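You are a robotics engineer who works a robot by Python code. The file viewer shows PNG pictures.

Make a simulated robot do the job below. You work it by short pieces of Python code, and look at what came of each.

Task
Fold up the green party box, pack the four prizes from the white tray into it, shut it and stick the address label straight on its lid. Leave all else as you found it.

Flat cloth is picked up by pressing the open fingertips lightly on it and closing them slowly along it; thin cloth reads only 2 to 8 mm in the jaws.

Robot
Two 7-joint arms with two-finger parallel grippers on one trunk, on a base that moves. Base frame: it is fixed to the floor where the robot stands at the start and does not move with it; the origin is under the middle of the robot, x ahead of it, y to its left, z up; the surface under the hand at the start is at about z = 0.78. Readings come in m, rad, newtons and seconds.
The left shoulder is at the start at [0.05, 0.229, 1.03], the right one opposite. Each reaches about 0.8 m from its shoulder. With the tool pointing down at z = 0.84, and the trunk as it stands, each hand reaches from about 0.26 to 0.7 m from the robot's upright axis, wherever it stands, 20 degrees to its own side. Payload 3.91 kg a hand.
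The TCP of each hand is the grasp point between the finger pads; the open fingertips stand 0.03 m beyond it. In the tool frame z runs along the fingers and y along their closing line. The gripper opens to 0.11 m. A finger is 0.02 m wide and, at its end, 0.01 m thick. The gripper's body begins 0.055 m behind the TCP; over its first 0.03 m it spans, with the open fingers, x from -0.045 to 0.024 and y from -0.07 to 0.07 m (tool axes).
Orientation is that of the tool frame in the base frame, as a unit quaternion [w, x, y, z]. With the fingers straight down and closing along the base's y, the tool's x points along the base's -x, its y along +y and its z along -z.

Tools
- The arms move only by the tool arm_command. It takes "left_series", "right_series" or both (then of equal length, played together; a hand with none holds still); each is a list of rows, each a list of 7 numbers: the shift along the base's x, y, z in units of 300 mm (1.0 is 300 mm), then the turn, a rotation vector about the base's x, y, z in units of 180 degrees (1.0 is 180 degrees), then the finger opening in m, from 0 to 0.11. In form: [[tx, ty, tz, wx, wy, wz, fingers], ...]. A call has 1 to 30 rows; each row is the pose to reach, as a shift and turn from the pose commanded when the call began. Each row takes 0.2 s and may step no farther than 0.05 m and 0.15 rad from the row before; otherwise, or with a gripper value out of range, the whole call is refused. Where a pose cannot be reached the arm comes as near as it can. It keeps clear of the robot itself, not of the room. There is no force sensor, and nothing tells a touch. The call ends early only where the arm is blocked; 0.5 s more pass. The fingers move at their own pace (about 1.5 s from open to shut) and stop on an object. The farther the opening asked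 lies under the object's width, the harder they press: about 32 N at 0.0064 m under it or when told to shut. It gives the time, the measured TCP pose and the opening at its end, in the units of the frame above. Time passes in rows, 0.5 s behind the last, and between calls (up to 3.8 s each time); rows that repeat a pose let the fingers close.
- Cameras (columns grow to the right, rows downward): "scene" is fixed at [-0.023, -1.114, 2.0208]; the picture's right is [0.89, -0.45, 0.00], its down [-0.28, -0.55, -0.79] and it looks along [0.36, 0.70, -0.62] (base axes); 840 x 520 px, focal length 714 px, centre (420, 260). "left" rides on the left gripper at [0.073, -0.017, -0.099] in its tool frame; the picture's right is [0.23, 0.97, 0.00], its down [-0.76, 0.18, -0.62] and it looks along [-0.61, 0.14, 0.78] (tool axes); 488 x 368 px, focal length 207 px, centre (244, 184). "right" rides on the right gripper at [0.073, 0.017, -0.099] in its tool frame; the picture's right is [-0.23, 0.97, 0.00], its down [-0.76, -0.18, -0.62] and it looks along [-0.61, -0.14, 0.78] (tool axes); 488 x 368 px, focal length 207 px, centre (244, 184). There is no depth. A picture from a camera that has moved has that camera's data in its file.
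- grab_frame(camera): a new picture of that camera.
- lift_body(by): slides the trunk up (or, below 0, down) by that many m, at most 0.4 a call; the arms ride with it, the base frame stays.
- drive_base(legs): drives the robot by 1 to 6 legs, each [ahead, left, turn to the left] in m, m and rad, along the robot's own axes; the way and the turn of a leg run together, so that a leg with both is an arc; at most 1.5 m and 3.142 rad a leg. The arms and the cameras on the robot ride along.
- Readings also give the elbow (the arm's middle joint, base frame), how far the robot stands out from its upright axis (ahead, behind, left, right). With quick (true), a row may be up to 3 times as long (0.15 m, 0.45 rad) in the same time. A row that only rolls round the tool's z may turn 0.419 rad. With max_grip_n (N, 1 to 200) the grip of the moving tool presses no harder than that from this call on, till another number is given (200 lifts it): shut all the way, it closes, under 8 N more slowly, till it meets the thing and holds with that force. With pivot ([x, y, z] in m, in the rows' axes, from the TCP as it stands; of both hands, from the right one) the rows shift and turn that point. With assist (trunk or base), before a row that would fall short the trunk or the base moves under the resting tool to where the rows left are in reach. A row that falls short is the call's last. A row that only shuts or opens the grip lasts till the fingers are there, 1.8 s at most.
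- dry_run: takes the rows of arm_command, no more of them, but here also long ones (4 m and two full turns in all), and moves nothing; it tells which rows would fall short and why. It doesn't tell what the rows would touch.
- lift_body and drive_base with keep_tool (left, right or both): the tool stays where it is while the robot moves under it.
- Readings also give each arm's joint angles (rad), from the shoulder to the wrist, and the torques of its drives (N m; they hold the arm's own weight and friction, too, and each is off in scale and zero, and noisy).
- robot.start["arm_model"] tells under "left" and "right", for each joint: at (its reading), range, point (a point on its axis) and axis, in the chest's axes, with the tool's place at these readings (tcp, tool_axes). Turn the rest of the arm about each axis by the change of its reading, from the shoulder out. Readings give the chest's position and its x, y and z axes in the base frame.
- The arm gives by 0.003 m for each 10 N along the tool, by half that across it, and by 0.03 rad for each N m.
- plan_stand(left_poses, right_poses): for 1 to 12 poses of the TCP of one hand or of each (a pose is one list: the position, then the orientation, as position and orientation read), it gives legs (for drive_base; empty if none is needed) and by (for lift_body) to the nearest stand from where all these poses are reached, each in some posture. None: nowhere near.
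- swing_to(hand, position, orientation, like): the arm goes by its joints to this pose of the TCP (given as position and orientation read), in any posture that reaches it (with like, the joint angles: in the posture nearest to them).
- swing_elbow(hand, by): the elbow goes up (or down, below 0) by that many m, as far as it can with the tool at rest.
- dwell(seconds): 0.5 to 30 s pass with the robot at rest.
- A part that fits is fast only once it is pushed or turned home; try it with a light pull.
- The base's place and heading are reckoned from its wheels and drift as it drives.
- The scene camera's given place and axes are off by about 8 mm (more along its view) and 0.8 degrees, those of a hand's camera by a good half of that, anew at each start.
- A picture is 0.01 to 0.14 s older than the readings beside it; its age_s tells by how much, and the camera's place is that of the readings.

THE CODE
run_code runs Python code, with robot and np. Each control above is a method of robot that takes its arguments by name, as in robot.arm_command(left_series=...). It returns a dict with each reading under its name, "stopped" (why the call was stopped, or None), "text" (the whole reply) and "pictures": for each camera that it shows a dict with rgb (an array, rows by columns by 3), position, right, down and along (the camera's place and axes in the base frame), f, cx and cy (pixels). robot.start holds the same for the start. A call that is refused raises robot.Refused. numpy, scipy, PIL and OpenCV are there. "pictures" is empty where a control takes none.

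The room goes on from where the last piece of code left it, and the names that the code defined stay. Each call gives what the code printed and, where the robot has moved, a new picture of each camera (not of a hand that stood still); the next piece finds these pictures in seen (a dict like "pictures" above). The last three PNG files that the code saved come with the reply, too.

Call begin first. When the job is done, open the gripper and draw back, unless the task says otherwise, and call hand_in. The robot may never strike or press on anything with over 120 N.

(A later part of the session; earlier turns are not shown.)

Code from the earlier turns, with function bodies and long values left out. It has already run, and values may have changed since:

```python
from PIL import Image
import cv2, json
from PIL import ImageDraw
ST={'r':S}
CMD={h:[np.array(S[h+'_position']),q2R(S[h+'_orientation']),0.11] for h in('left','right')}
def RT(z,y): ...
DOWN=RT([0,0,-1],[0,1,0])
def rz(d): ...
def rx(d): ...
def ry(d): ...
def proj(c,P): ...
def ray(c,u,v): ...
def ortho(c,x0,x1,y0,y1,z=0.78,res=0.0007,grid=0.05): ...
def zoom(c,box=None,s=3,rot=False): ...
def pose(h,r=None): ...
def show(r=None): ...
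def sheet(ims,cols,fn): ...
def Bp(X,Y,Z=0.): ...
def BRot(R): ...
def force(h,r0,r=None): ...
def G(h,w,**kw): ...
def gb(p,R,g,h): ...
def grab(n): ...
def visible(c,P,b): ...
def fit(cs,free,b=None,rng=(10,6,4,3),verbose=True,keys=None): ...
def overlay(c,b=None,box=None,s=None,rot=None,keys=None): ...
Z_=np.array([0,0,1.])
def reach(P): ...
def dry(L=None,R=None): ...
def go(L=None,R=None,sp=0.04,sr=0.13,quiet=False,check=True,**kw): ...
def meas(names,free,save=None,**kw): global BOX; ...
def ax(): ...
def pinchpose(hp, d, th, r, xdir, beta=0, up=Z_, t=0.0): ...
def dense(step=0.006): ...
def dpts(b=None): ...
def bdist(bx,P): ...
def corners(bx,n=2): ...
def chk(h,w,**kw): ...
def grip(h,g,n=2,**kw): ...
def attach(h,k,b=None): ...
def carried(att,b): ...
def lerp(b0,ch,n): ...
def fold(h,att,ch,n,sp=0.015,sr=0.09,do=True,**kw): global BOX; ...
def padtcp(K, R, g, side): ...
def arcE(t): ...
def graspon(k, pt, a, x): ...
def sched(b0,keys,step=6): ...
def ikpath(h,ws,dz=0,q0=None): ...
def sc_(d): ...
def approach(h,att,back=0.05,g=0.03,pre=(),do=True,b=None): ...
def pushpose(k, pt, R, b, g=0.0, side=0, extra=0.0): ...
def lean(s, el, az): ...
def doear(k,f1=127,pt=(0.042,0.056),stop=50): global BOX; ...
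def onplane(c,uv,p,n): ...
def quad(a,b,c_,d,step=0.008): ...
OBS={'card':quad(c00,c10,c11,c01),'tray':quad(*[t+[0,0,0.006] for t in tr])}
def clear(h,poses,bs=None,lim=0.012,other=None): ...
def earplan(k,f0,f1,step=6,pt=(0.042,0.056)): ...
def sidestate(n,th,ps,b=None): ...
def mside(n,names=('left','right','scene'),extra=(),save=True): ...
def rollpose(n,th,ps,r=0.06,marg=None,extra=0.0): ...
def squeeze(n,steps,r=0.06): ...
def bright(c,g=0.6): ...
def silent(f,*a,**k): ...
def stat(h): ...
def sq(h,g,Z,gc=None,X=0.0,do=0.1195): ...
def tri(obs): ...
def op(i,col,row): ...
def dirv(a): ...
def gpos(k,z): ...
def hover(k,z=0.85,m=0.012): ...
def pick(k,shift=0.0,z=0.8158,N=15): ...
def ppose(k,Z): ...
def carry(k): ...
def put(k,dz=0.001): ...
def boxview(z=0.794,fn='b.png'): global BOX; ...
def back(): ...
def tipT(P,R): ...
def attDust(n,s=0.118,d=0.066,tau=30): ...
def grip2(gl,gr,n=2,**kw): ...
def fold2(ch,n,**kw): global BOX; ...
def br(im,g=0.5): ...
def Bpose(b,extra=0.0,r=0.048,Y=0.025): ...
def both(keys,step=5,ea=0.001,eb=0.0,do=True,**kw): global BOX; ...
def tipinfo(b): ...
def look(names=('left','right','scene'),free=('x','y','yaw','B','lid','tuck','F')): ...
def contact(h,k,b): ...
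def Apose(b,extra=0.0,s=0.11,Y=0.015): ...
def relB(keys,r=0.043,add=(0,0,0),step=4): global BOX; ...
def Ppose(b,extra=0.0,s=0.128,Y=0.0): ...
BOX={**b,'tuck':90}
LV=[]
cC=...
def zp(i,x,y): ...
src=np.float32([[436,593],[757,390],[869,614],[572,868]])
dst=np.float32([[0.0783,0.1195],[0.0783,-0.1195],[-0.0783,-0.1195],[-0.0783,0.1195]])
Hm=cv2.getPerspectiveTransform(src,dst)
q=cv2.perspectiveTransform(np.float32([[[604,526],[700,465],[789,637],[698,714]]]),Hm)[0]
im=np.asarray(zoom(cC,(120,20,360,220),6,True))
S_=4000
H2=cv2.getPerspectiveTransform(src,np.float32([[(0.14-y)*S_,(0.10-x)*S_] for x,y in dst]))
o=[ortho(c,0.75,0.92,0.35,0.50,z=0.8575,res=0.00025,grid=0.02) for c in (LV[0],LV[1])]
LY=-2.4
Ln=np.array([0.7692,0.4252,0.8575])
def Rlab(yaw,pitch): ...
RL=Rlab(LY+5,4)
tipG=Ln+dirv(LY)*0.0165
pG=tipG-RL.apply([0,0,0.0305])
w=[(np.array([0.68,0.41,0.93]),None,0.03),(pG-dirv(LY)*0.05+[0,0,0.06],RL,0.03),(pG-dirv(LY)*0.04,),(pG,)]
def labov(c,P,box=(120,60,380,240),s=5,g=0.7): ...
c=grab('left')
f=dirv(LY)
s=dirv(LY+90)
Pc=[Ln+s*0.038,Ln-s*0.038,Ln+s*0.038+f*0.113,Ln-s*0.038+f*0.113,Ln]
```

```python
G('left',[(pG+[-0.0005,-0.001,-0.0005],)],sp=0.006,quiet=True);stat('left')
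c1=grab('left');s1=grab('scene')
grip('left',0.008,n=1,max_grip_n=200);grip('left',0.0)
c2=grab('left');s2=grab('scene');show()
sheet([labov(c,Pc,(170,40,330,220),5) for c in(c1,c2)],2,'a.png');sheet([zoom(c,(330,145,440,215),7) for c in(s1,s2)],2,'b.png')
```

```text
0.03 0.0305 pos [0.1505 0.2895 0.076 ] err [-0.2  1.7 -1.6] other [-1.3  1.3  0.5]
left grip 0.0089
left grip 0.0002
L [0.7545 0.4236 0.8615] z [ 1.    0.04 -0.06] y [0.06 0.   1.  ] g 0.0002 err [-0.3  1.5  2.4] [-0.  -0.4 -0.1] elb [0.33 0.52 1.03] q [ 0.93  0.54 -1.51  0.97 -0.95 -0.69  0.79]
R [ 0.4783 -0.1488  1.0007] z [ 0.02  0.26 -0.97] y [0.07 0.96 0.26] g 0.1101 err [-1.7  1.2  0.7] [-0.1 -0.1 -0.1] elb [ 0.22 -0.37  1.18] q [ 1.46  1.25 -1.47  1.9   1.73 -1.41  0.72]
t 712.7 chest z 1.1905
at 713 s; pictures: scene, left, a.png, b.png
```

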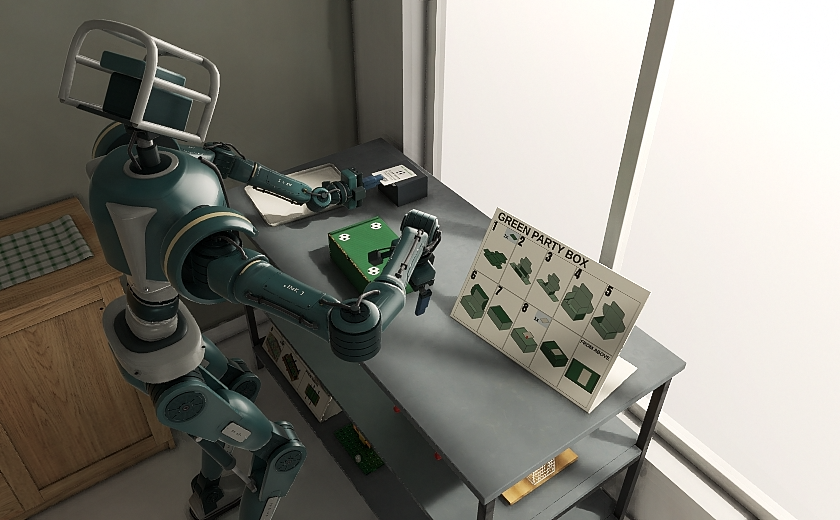

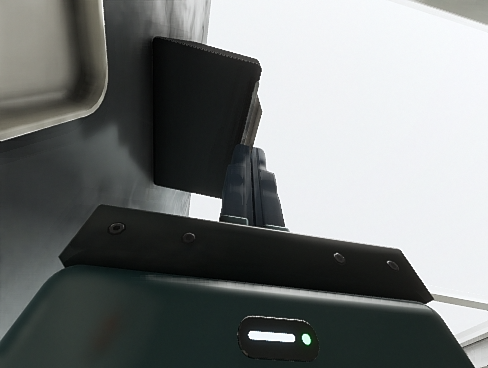

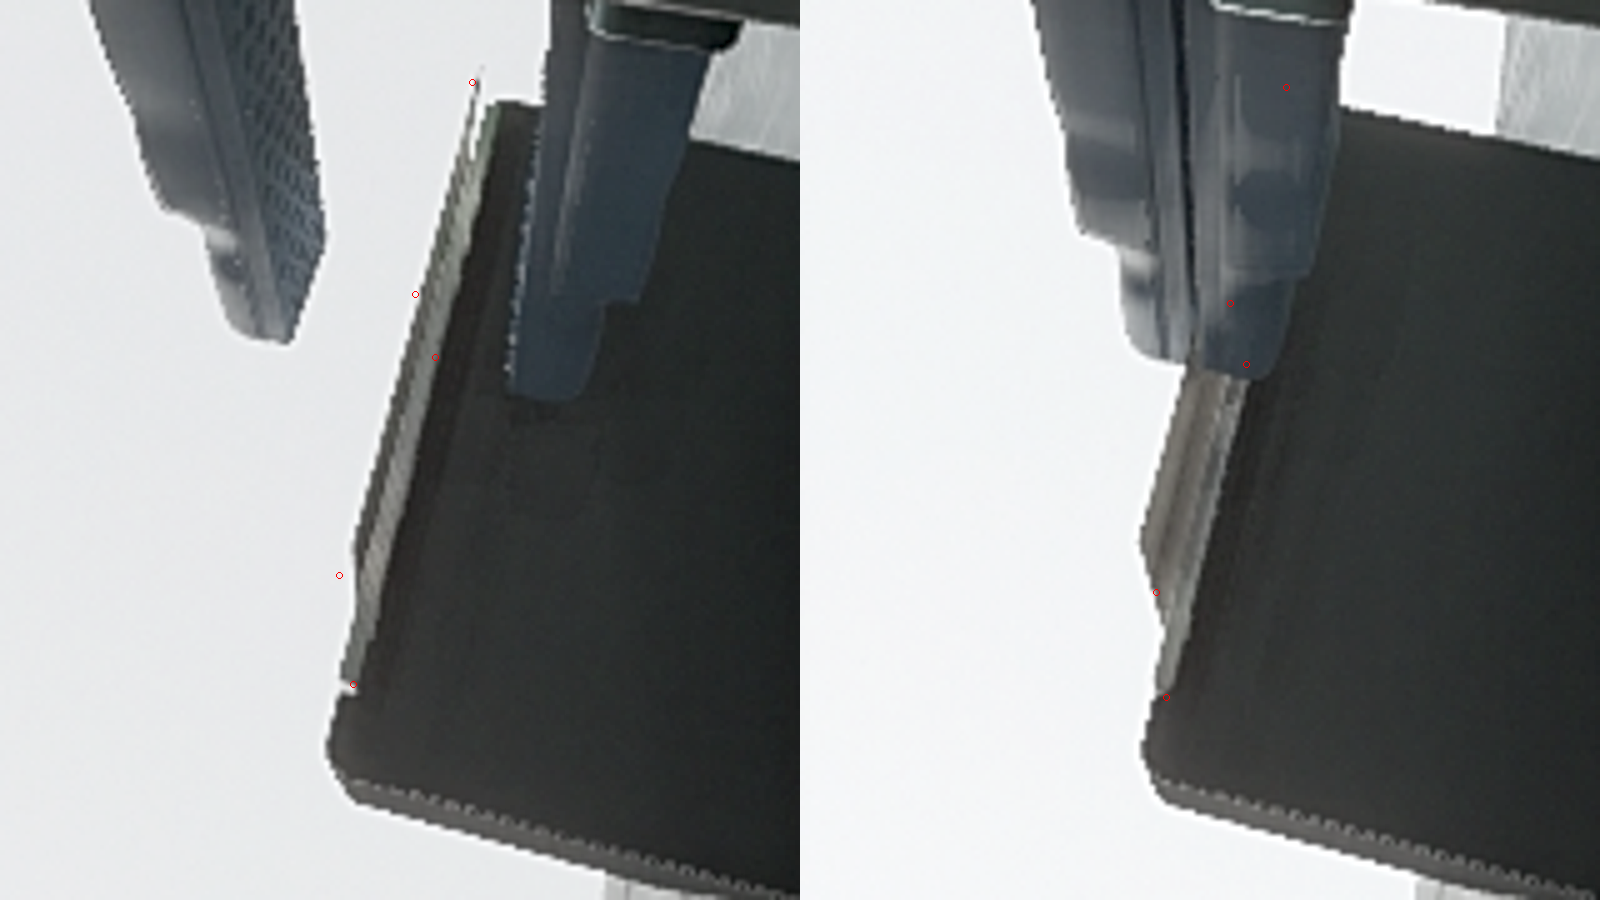

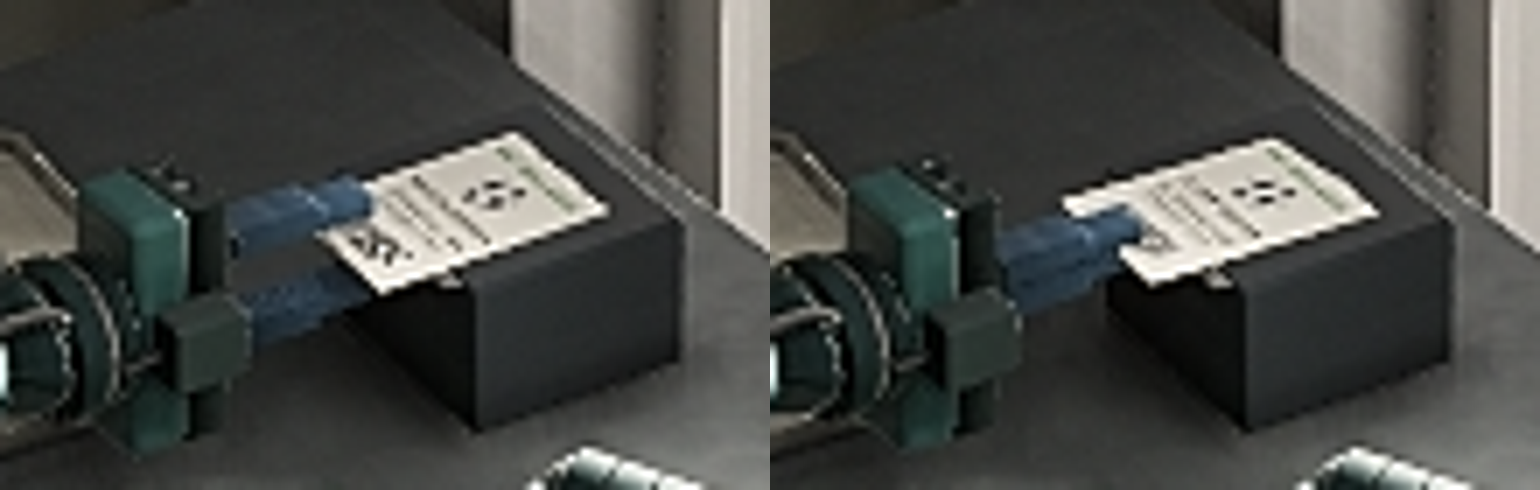

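```python
s3=grab('scene')
sheet([zoom(c,(360,155,430,200),12) for c in(s1,s2,s3)],1,'b.png')
Rv=rz(38)*ry(-35)*DOWN
w=[(np.array([0.55,0.05,1.05]),),(np.array([0.68,0.25,1.0]),Rv,0.11)]
if not chk('right',w):
    G('right',w,sp=0.03);c=grab('right');zoom(c,(100,0,400,240),4,True).save('a.png')
```

```text
clear: free of 47
ok
L [0.7535 0.4247 0.8588] z [ 1.    0.05 -0.06] y [0.06 0.   1.  ] g 0.0002 err [-1.3  2.5 -0.3] [ 0.1 -0.7 -0. ] elb [0.33 0.52 1.03] q [ 0.92  0.52 -1.51  0.93 -0.98 -0.69  0.83]
R [0.6802 0.2508 1.0005] z [ 0.45  0.35 -0.82] y [-0.61  0.79 -0.  ] g 0.1101 err [0.2 0.8 0.5] [-0.1 -0.  -0.2] elb [ 0.42 -0.06  1.17] q [ 1.48  0.   -1.57  1.    1.26 -0.96  0.42]
t 716.6 chest z 1.1978
at 717 s; pictures: scene, right, b.png, a.png
```

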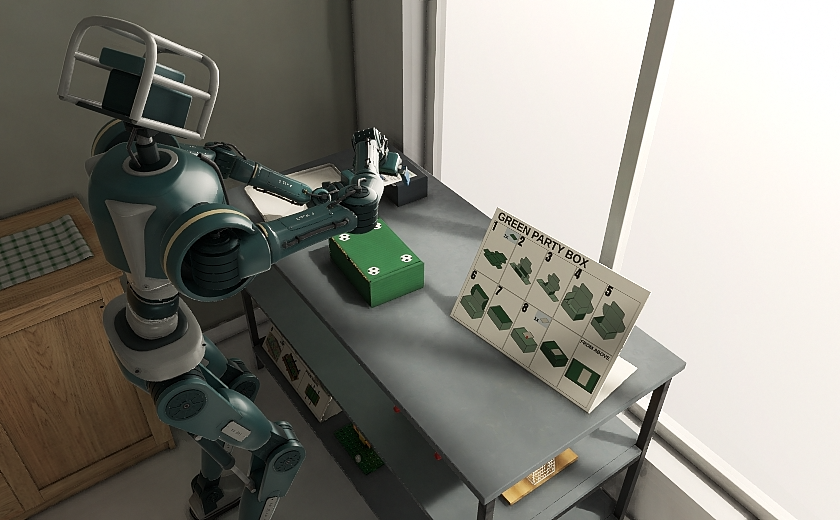

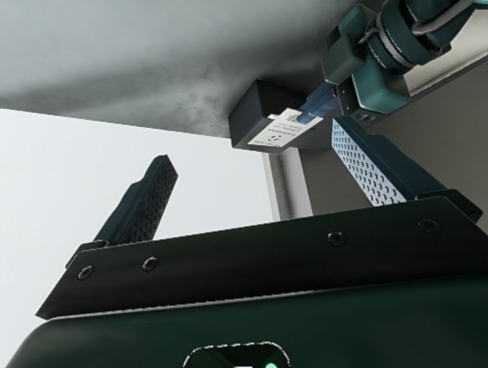

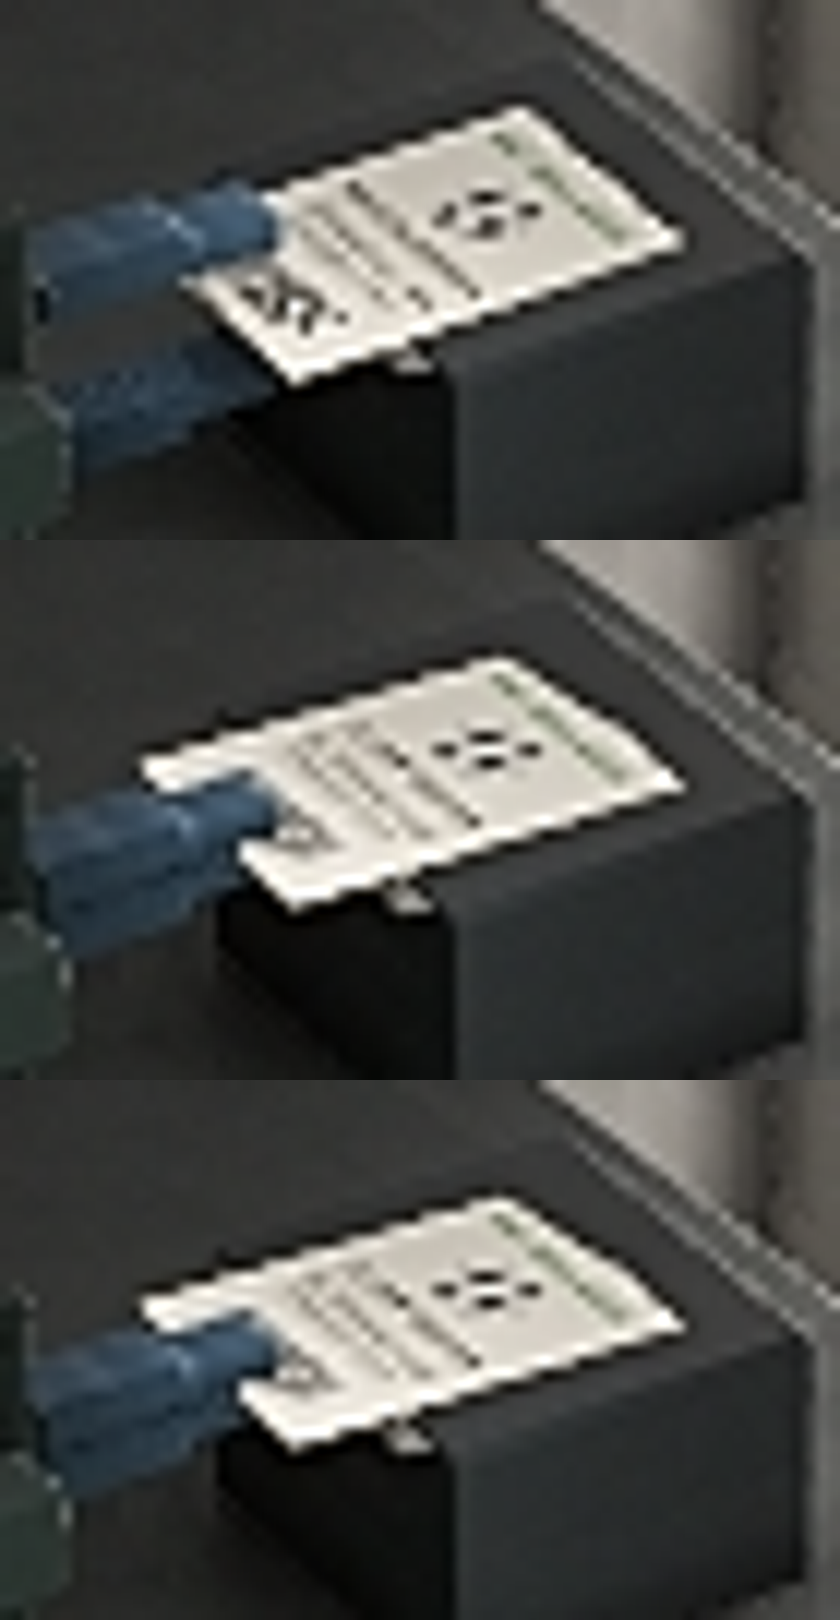

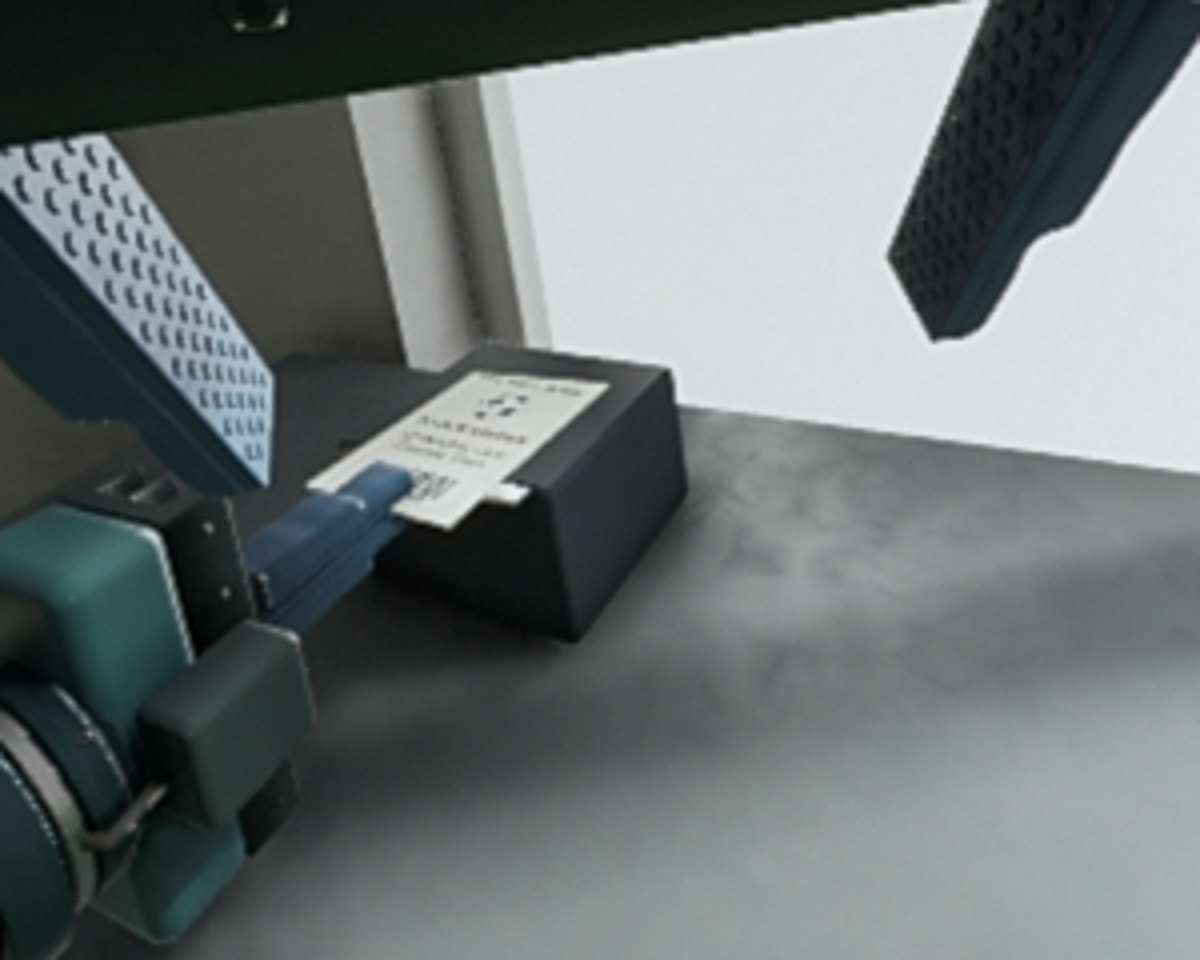

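```python
p=CMD['left'][0].copy();r0=ST['r']
G('left',[(p+[0,0,0.008],)],sp=0.003,quiet=True);print(np.round(force('left',r0),1),np.round((pose('left')[0]-CMD['left'][0])*1000,1))
c1=grab('right')
G('left',[(p+[-0.01,0,0.035],)],sp=0.006);print(np.round(force('left',r0),1))
c2=grab('right');cl=grab('left')
sheet([zoom(c,(200,60,380,200),5,True) for c in(c1,c2)],2,'a.png');br(zoom(cl,(120,0,380,240),4,True)).save('b.png')
```

```text
[-5.3 -0.1 -0.4] [-0.6  0.8 -1. ]
L [0.7441 0.4236 0.8938] z [ 1.    0.04 -0.07] y [0.07 0.01 1.  ] g 0.0002 err [-0.7  1.5 -0.3] [-0.1 -0.  -0.2] elb [0.33 0.55 1.04] q [ 0.95  0.63 -1.48  1.15 -0.83 -0.72  0.63]
R [0.6804 0.2509 1.0007] z [ 0.45  0.35 -0.82] y [-0.61  0.79 -0.  ] g 0.1101 err [0.4 0.9 0.7] [-0.1  0.1 -0.2] elb [ 0.42 -0.06  1.17] q [ 1.48  0.   -1.57  1.    1.26 -0.96  0.42]
t 719.1 chest z 1.1976
[-1.6 -0.7 -2.5]
at 719 s; pictures: scene, left, a.png, b.png
```

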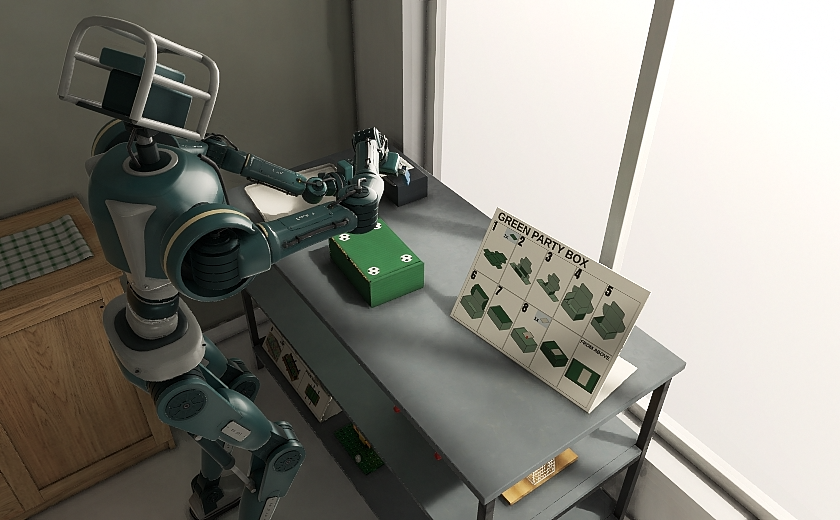

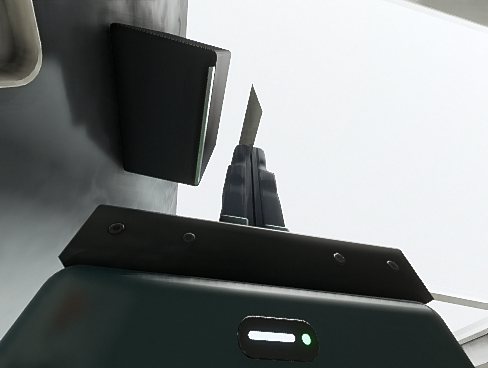

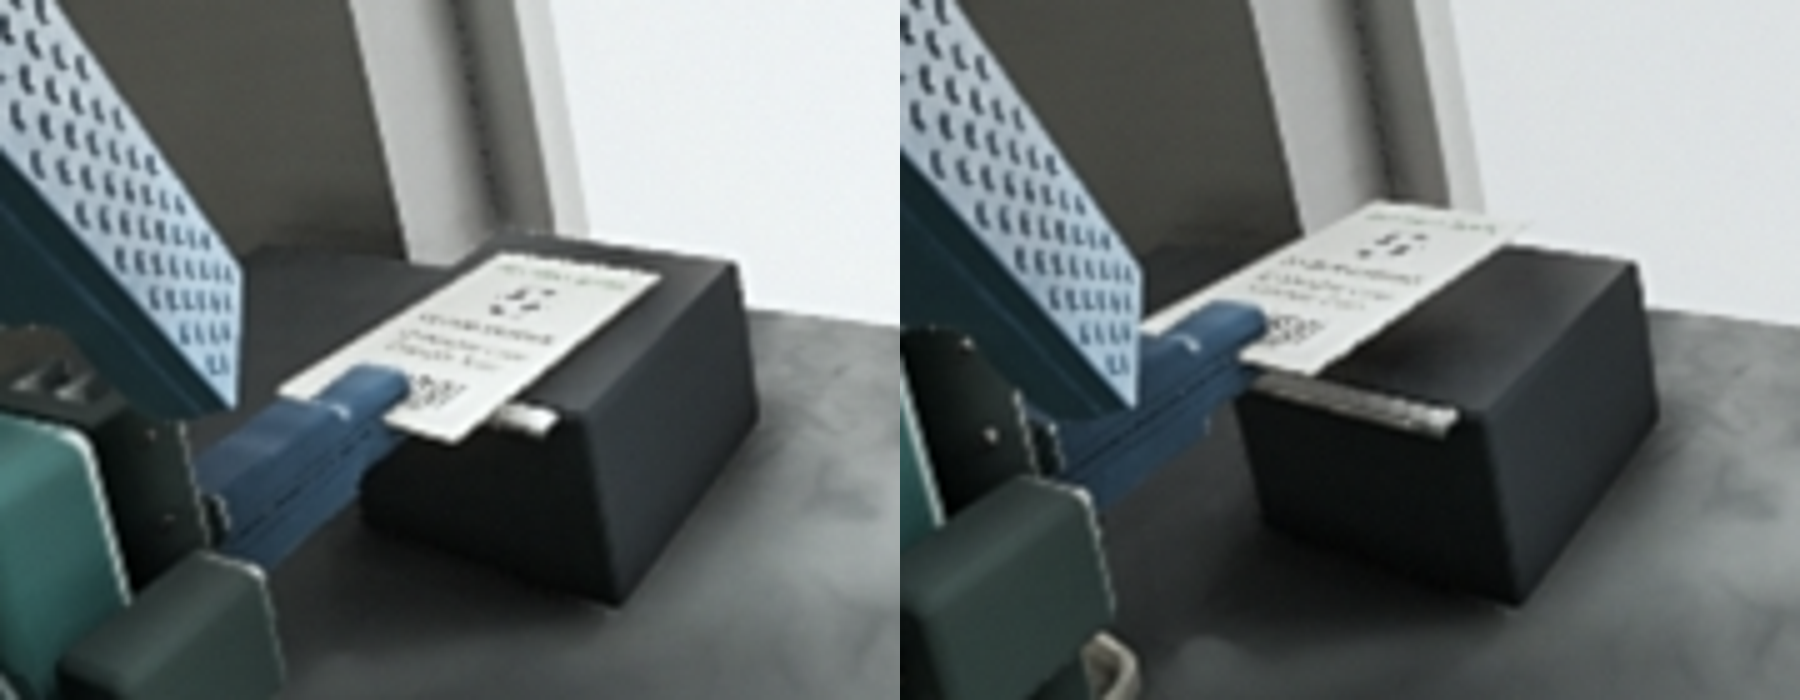

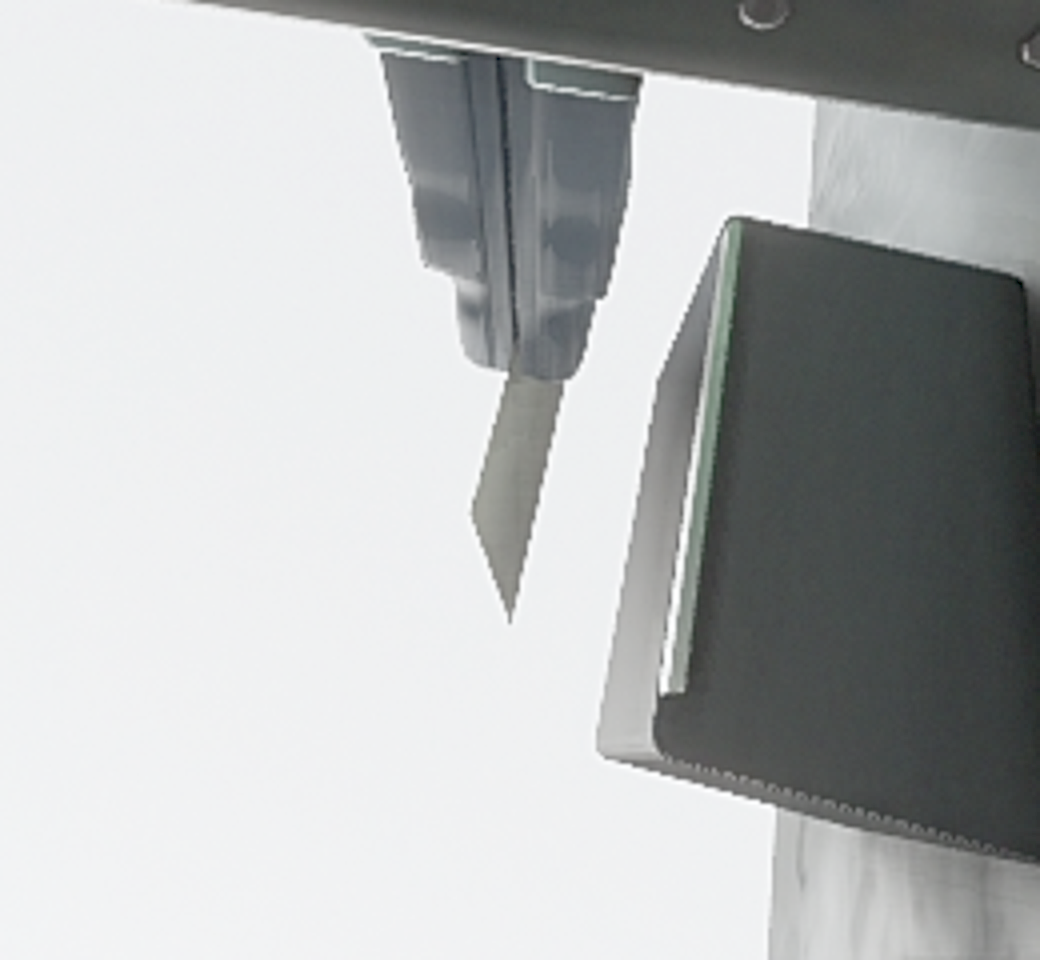

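```python
Rg=Rlab(LY+5,4);pg=np.array([0.7545,0.4236,0.8595])
LT=dict(dx=0.0,dz=0.0,a=0.0)
# label frame in the tool: origin at the near edge's middle, x along its length, y to its left
o_t=Rg.inv().apply(Ln-pg);o_t[1]=0;Rl_t=Rg.inv()*(rz(LY+5)*ry(4)*rz(-5));print(o_t,Rl_t.as_matrix().round(3))
LW,LH=0.076,0.1135
def labpts(p,R,o=None,Rl=None):
    o=o_t if o is None else o;Rl=Rl or Rl_t
    return p+R.apply(o+Rl.apply([[0,LW/2,0],[0,-LW/2,0],[LH,-LW/2,0],[LH,LW/2,0]]))
def labtcp(far,yaw,pitch):
    Rw=rz(yaw)*ry(pitch);R=Rw*Rl_t.inv();return far-Rw.apply([LH,0,0])-R.apply(o_t),R
ZL=0.8665
far=Bp(0.0005+LH/2,-0.0205);far[2]=ZL
pT,RTl=labtcp(far,BOX['yaw'],10);print(pT)
w=[(np.array([0.60,0.12,1.05]),),(Bp(0.035,-0.035,0.195),BRot(rx(8)*DOWN),0.11)]
assert not chk('right',w);G('right',w,sp=0.03,quiet=True)
w=[(np.array([0.66,0.41,0.93]),),(np.array([0.52,0.37,0.935]),RTl),(pT+[0,0.05,0.035],),(pT+[0,0,0.028],)]
print(chk('left',w+[(pT,)]))
```

```text
[0.00093152 0.         0.01486101] [[-0.087  0.996 -0.   ]
 [ 0.     0.     1.   ]
 [ 0.996  0.087 -0.   ]]
[0.51197291 0.12913877 0.88876574]
clear: free of 27
ok
clear: fin-/F 10mm@53, fin-/lid 11mm@53, tip-/lid 11mm@53, fin-/tuck 12mm@53 of 54
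   near tray 35mm@0 rail
ok
None
at 722 s; pictures: scene, right
```

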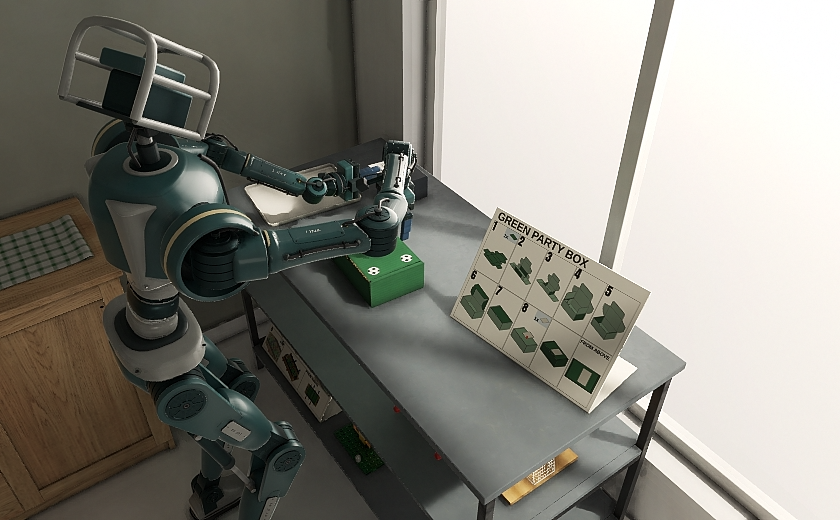

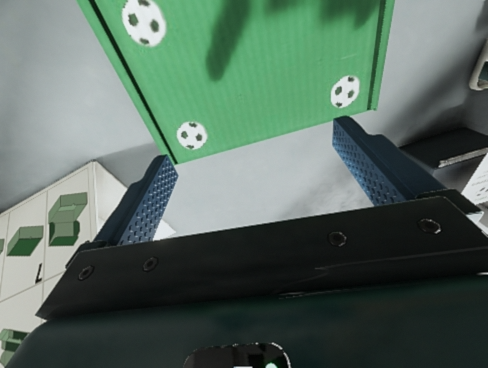

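```python
wr=[(Bp(-0.01,-0.035,0.215),)]
assert not chk('right',wr);G('right',wr,quiet=True)
cB=[grab('right'),grab('scene')];b=fit(cB,['x','y','yaw','B','lid','F']);bR=fit(cB[:1],['x','y','yaw'],b=b)
assert not chk('left',w)
G('left',w[:3],sp=0.02,sr=0.06,quiet=True);G('left',w[3:],sp=0.012)
c=grab('right');cs_=grab('scene')
def ovl(c,P,b,box,s):
    im=overlay(c,b,box=box,s=s,rot=False);d=ImageDraw.Draw(im);uv=(proj(c,P)-box[:2])*s
    d.line([tuple(x) for x in uv]+[tuple(uv[0])],fill=(0,0,255),width=1)
    return im if c['name']=='scene' else im.rotate(180)
P=labpts(*pose('left'))
ovl(c,P,bR,(80,0,420,220),4).save('a.png');ovl(cs_,P,b,(290,190,440,320),7).save('b.png')
```

```text
clear: free of 5
ok
{'x': 0.5826, 'y': 0.1481, 'yaw': -4.1, 'B': 93.9, 'lid': 86.5, 'F': 89.0} n 1082 med 0.39
{'x': 0.5826, 'y': 0.148, 'yaw': -4.1} n 470 med 0.49
clear: free of 51
   near tray 35mm@0 rail
ok
L [0.5109 0.131  0.9167] z [ 0.98  0.01 -0.17] y [ 0.17 -0.02  0.98] g 0.0002 err [-1.1  1.8 -0.1] [ 0.1  0.1 -0.2] elb [0.32 0.43 0.97] q [ 0.74  0.22 -1.6   1.78 -0.66 -1.59  0.01]
R [0.5692 0.1141 0.997 ] z [ 0.01  0.14 -0.99] y [0.07 0.99 0.14] g 0.1101 err [-0.7  1.7  0.5] [-0.2  0.1  0.1] elb [ 0.41 -0.17  1.19] q [ 1.53  0.35 -1.55  1.42  1.59 -1.45  1.13]
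t 729.9 chest z 1.1982
at 730 s; pictures: scene, right, left, a.png, b.png
```

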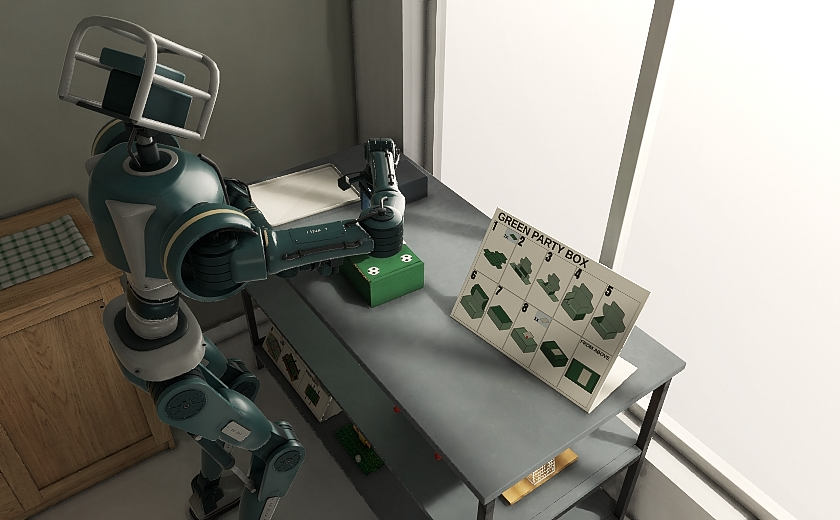

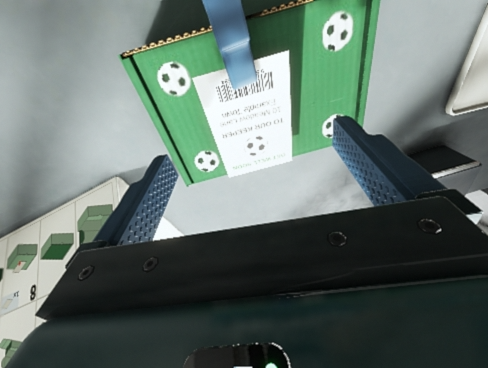

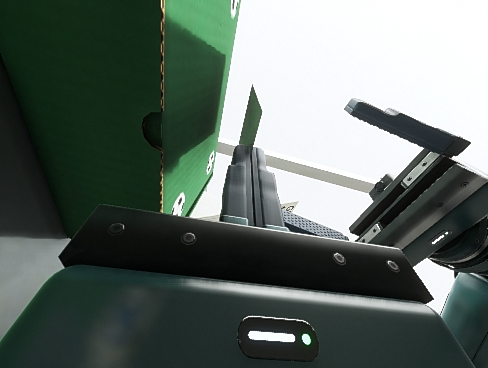

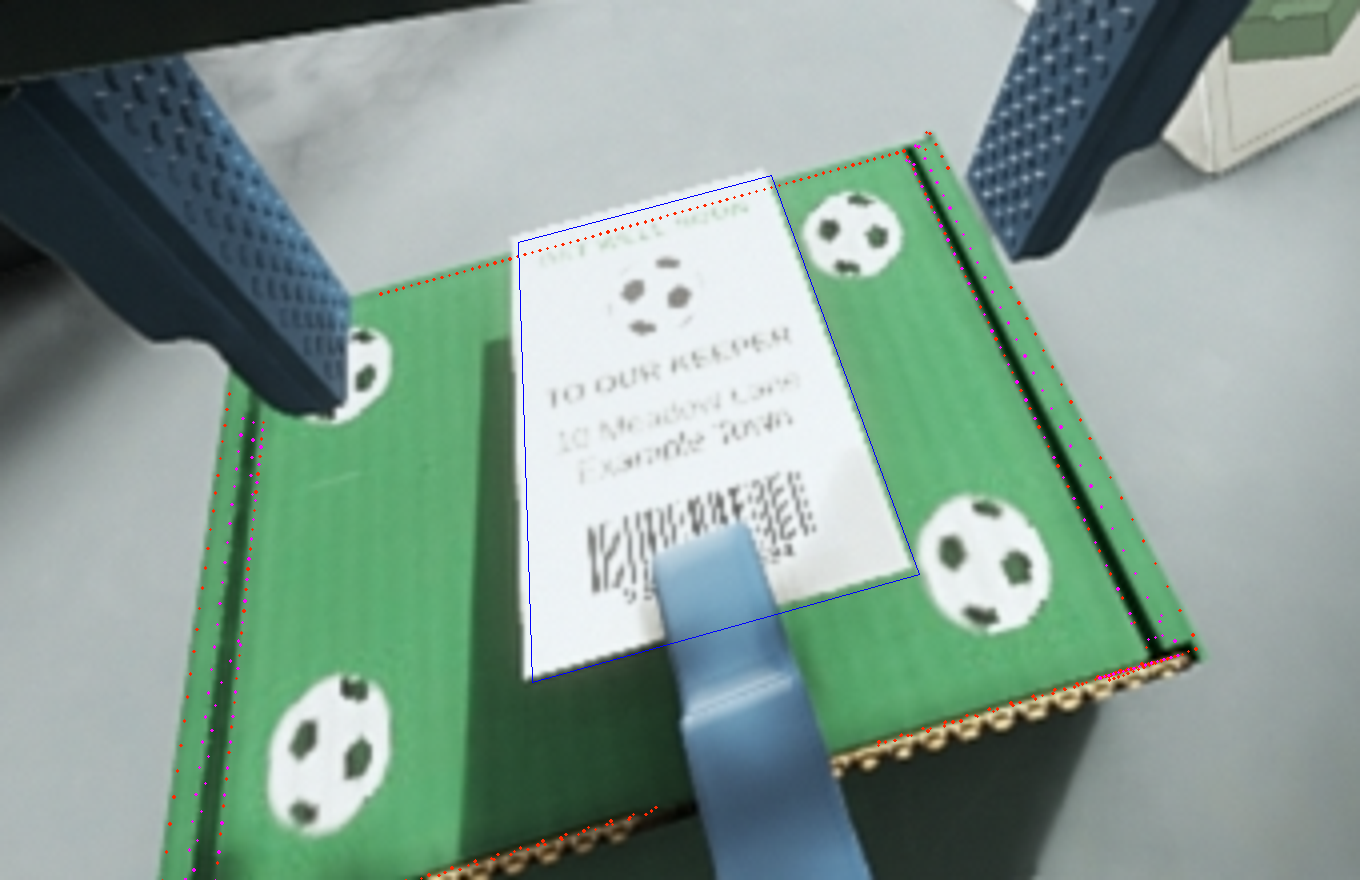

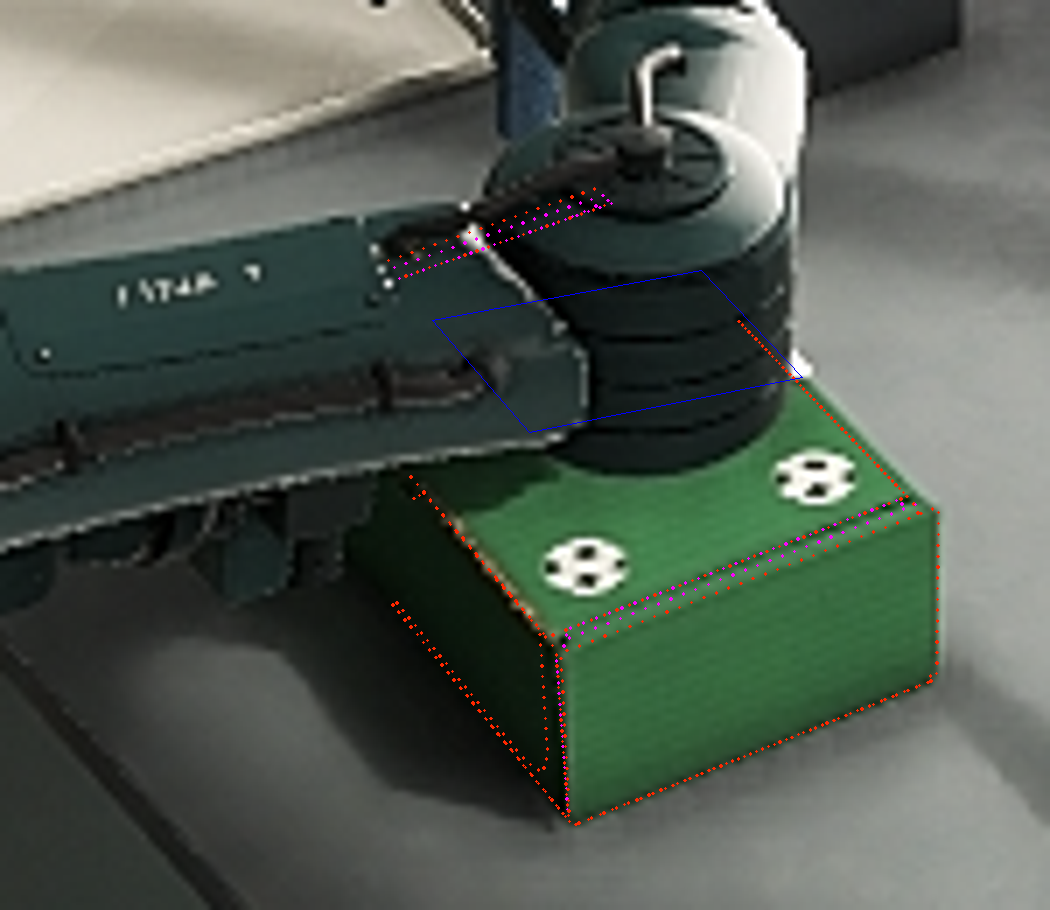

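```python
def hit(c,u,v,P0,n):
    d=np.array(ray(c,u,v));return c['position']+d*((P0-c['position'])@n)/(d@n)
def inbox(P,b): return rz(-b['yaw']).apply(P-[b['x'],b['y'],0])
pl,Rl_=pose('left');n_=Rl_.apply([0,1,0])
Q=np.array([hit(c,420-x/4,220-y/4,pl,n_) for x,y in[(526,678),(914,565),(767,169),(511,237)]])
print('label in box frame',np.round(inbox(Q,bR),4).tolist());print('model',np.round(inbox(P,bR),4).tolist())
Bl=np.array([hit(c,420-x/4,220-y/4,np.array([0,0,0.866]),Z_) for x,y in[(330,755),(985,563),(853,235)]]);print('balls',np.round(inbox(Bl,bR),4).tolist())
q=inbox(Q,bR);e=(q[2]+q[3]-q[0]-q[1]);e2=(q[0]+q[3]-q[1]-q[2]);print('label angle',np.degrees(np.arctan2(e[1],e[0])),np.degrees(np.arctan2(-e2[0],e2[1])))
bl=inbox(Bl,bR);print('ball angle',np.degrees(np.arctan2(*(bl[2]-bl[1])[1::-1])),np.degrees(np.arctan2(-(bl[0]-bl[1])[0],(bl[0]-bl[1])[1])))
im=ortho(c,0.49,0.68,0.01,0.29,z=0.866,res=0.00025,grid=0);im.save('a.png')
```

```text
label in box frame [[-0.0544, 0.0191, 0.914], [-0.0542, -0.0576, 0.9137], [0.0589, -0.0585, 0.8936], [0.0593, 0.0193, 0.8937]]
model [[-0.0555, 0.0179, 0.9142], [-0.0561, -0.0581, 0.914], [0.0557, -0.0589, 0.8941], [0.0562, 0.0171, 0.8943]]
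balls [[-0.0511, 0.0814, 0.866], [-0.0507, -0.0801, 0.866], [0.0453, -0.0804, 0.866]]
label angle -0.15725746043952302 -0.12234186388812758
ball angle -0.19887830798772502 0.14387888590149267
at 730 s; pictures: a.png
```

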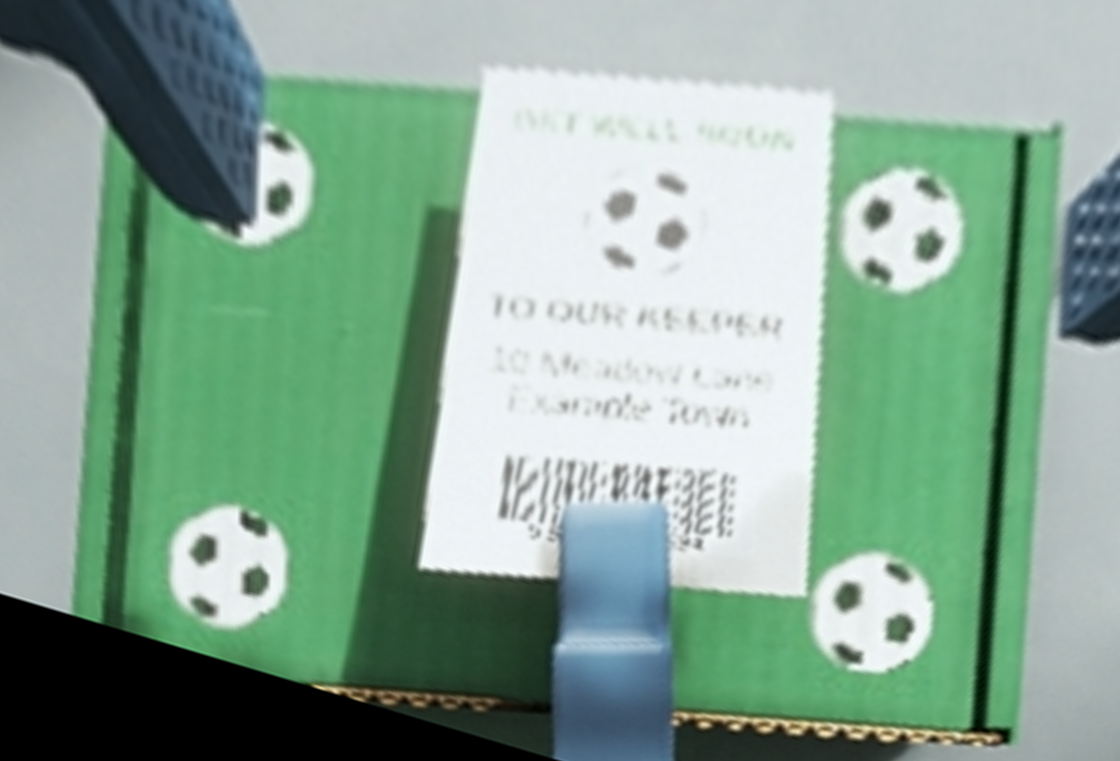

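```python
ex,ey=ax()
pT2=pT-ex*0.0035-ey*0.0007
G('left',[(pT2+[0,0,0.02],),(pT2+[0,0,0.006],)],sp=0.005)
c=grab('right');cl=grab('left');P=labpts(*pose('left'))
ortho(c,0.49,0.68,0.01,0.29,z=0.871,res=0.00025,grid=0).save('a.png')
im=br(zoom(cl,(170,40,330,220),6),0.7);d=ImageDraw.Draw(im)
for PP,col in((P,(255,0,0)),(np.c_[P[:,:2],[0.866]*4],(0,0,255))):
    for u,v in (proj(cl,PP)-[170,40])*6: d.ellipse((u-3,v-3,u+3,v+3),outline=col)
im.rotate(90,expand=True).save('b.png');print(P)
```

```text
L [0.5081 0.1311 0.894 ] z [ 0.98  0.01 -0.17] y [ 0.17 -0.01  0.98] g 0.0002 err [-0.3  2.4 -0.8] [ 0.1  0.  -0.3] elb [0.31 0.43 0.96] q [ 0.71  0.21 -1.62  1.73 -0.7  -1.57  0.06]
R [0.5693 0.114  0.9971] z [ 0.01  0.14 -0.99] y [0.07 0.99 0.14] g 0.1101 err [-0.6  1.6  0.6] [-0.2  0.1  0.1] elb [ 0.41 -0.17  1.19] q [ 1.53  0.35 -1.55  1.42  1.59 -1.45  1.13]
t 731.2 chest z 1.1982
[[0.5257849  0.16999642 0.8914664 ]
 [0.51965372 0.09424416 0.89140383]
 [0.63105276 0.08524418 0.87161731]
 [0.63718393 0.16099644 0.87167988]]
at 731 s; pictures: scene, left, a.png, b.png
```

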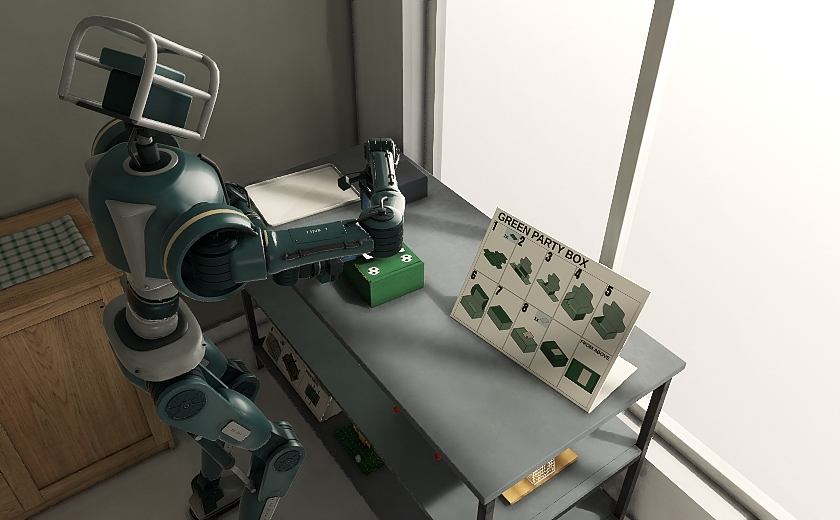

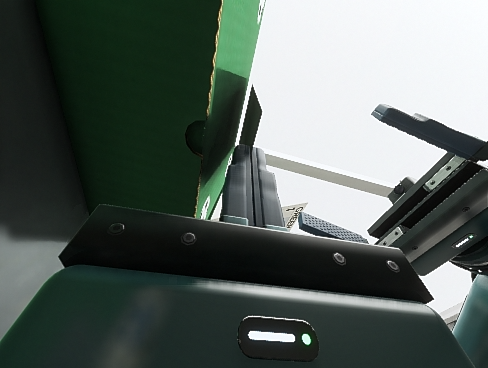

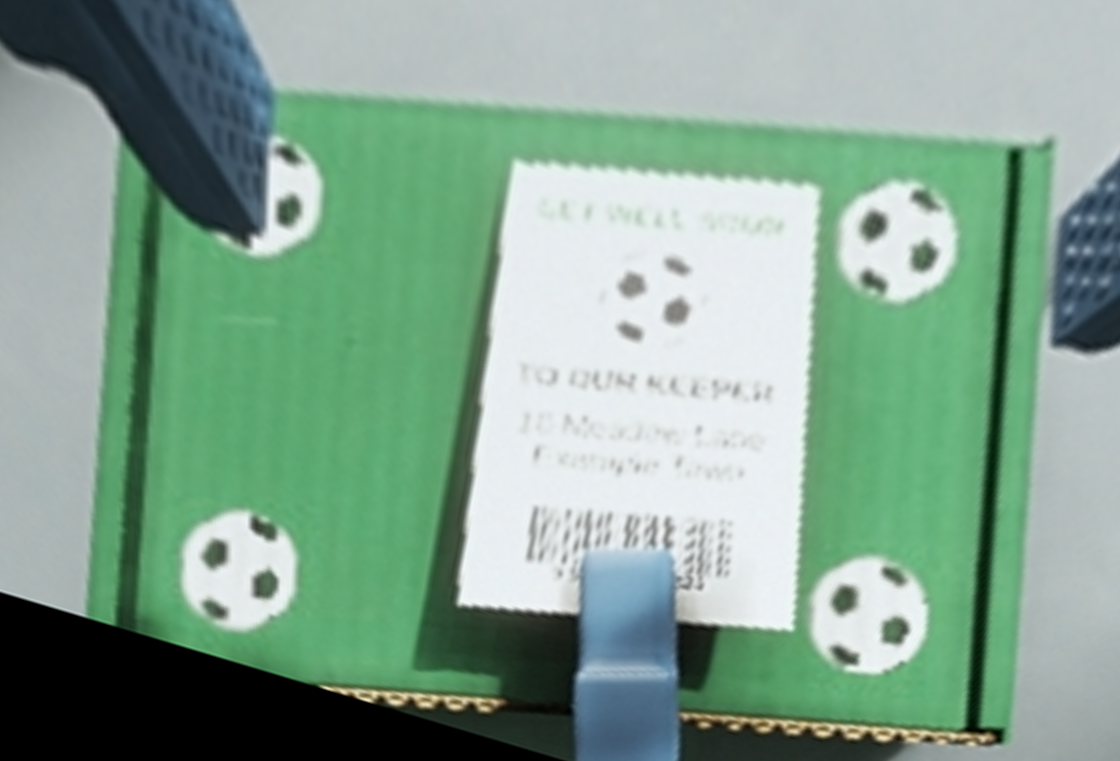

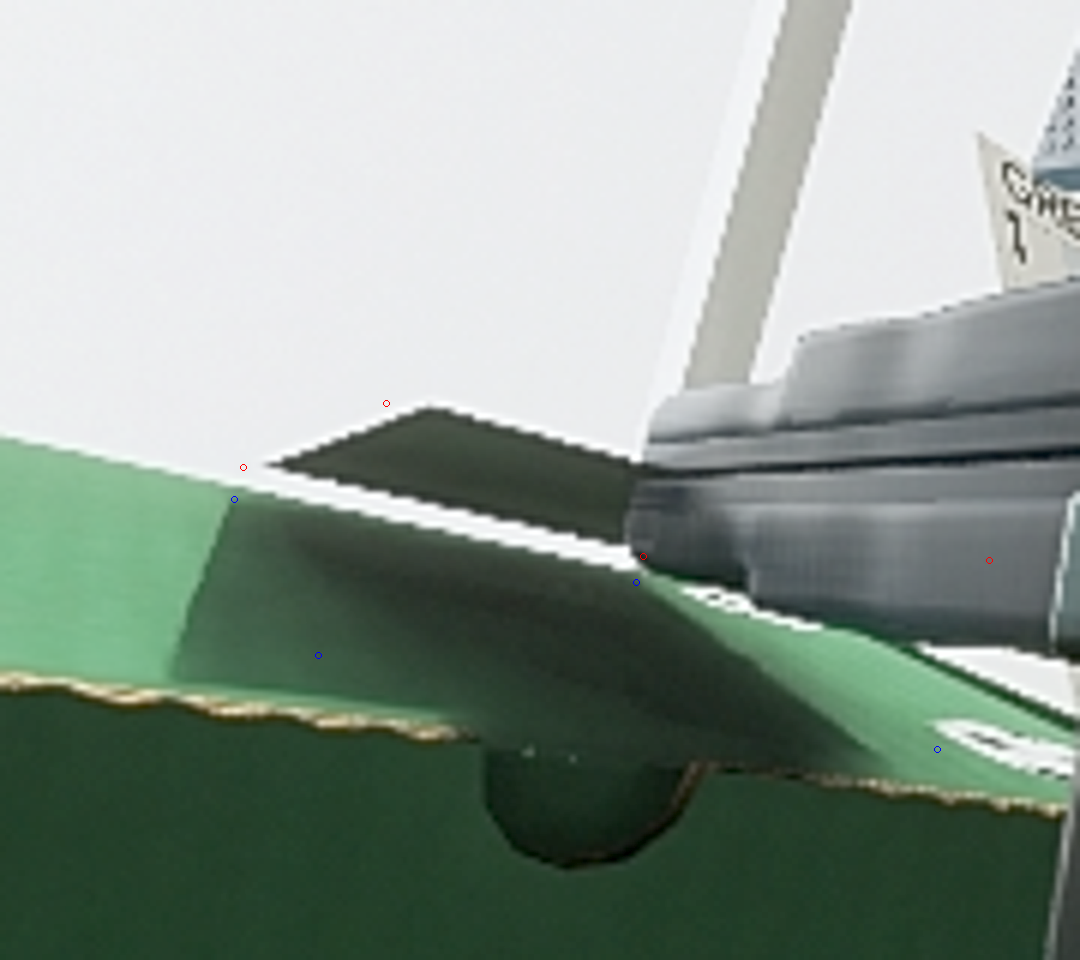

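```python
pT3=pT2-ex*0.002-ey*0.0005
G('left',[(pT3+[0,0,0.005],)],quiet=True)
def sideview(fn='b.png'):
    cl=grab('left');im=br(zoom(cl,(170,40,330,220),6),0.7).rotate(90,expand=True);im.save(fn);return im
G('left',[(pT3+[0,0,0.0005],)],sp=0.002)
c=grab('right');i1=sideview()
ortho(c,0.49,0.68,0.01,0.29,z=0.866,res=0.00025,grid=0).save('a.png');print(labpts(*pose('left')))
```

```text
L [0.5052 0.1294 0.8883] z [ 0.98  0.01 -0.17] y [ 0.17 -0.02  0.98] g 0.0002 err [-1.2  1.  -1. ] [ 0.1  0.1 -0.2] elb [0.31 0.42 0.96] q [ 0.7   0.21 -1.62  1.71 -0.71 -1.56  0.07]
R [0.5693 0.114  0.9971] z [ 0.01  0.14 -0.99] y [0.07 0.99 0.14] g 0.1101 err [-0.6  1.6  0.6] [-0.2  0.1  0.1] elb [ 0.41 -0.17  1.19] q [ 1.53  0.35 -1.55  1.42  1.59 -1.45  1.13]
t 732.6 chest z 1.1982
[[0.5228712  0.16830901 0.88579401]
 [0.51681433 0.09255089 0.88564946]
 [0.62820232 0.08368339 0.86574132]
 [0.63425919 0.15944152 0.86588587]]
at 733 s; pictures: scene, left, b.png, a.png
```

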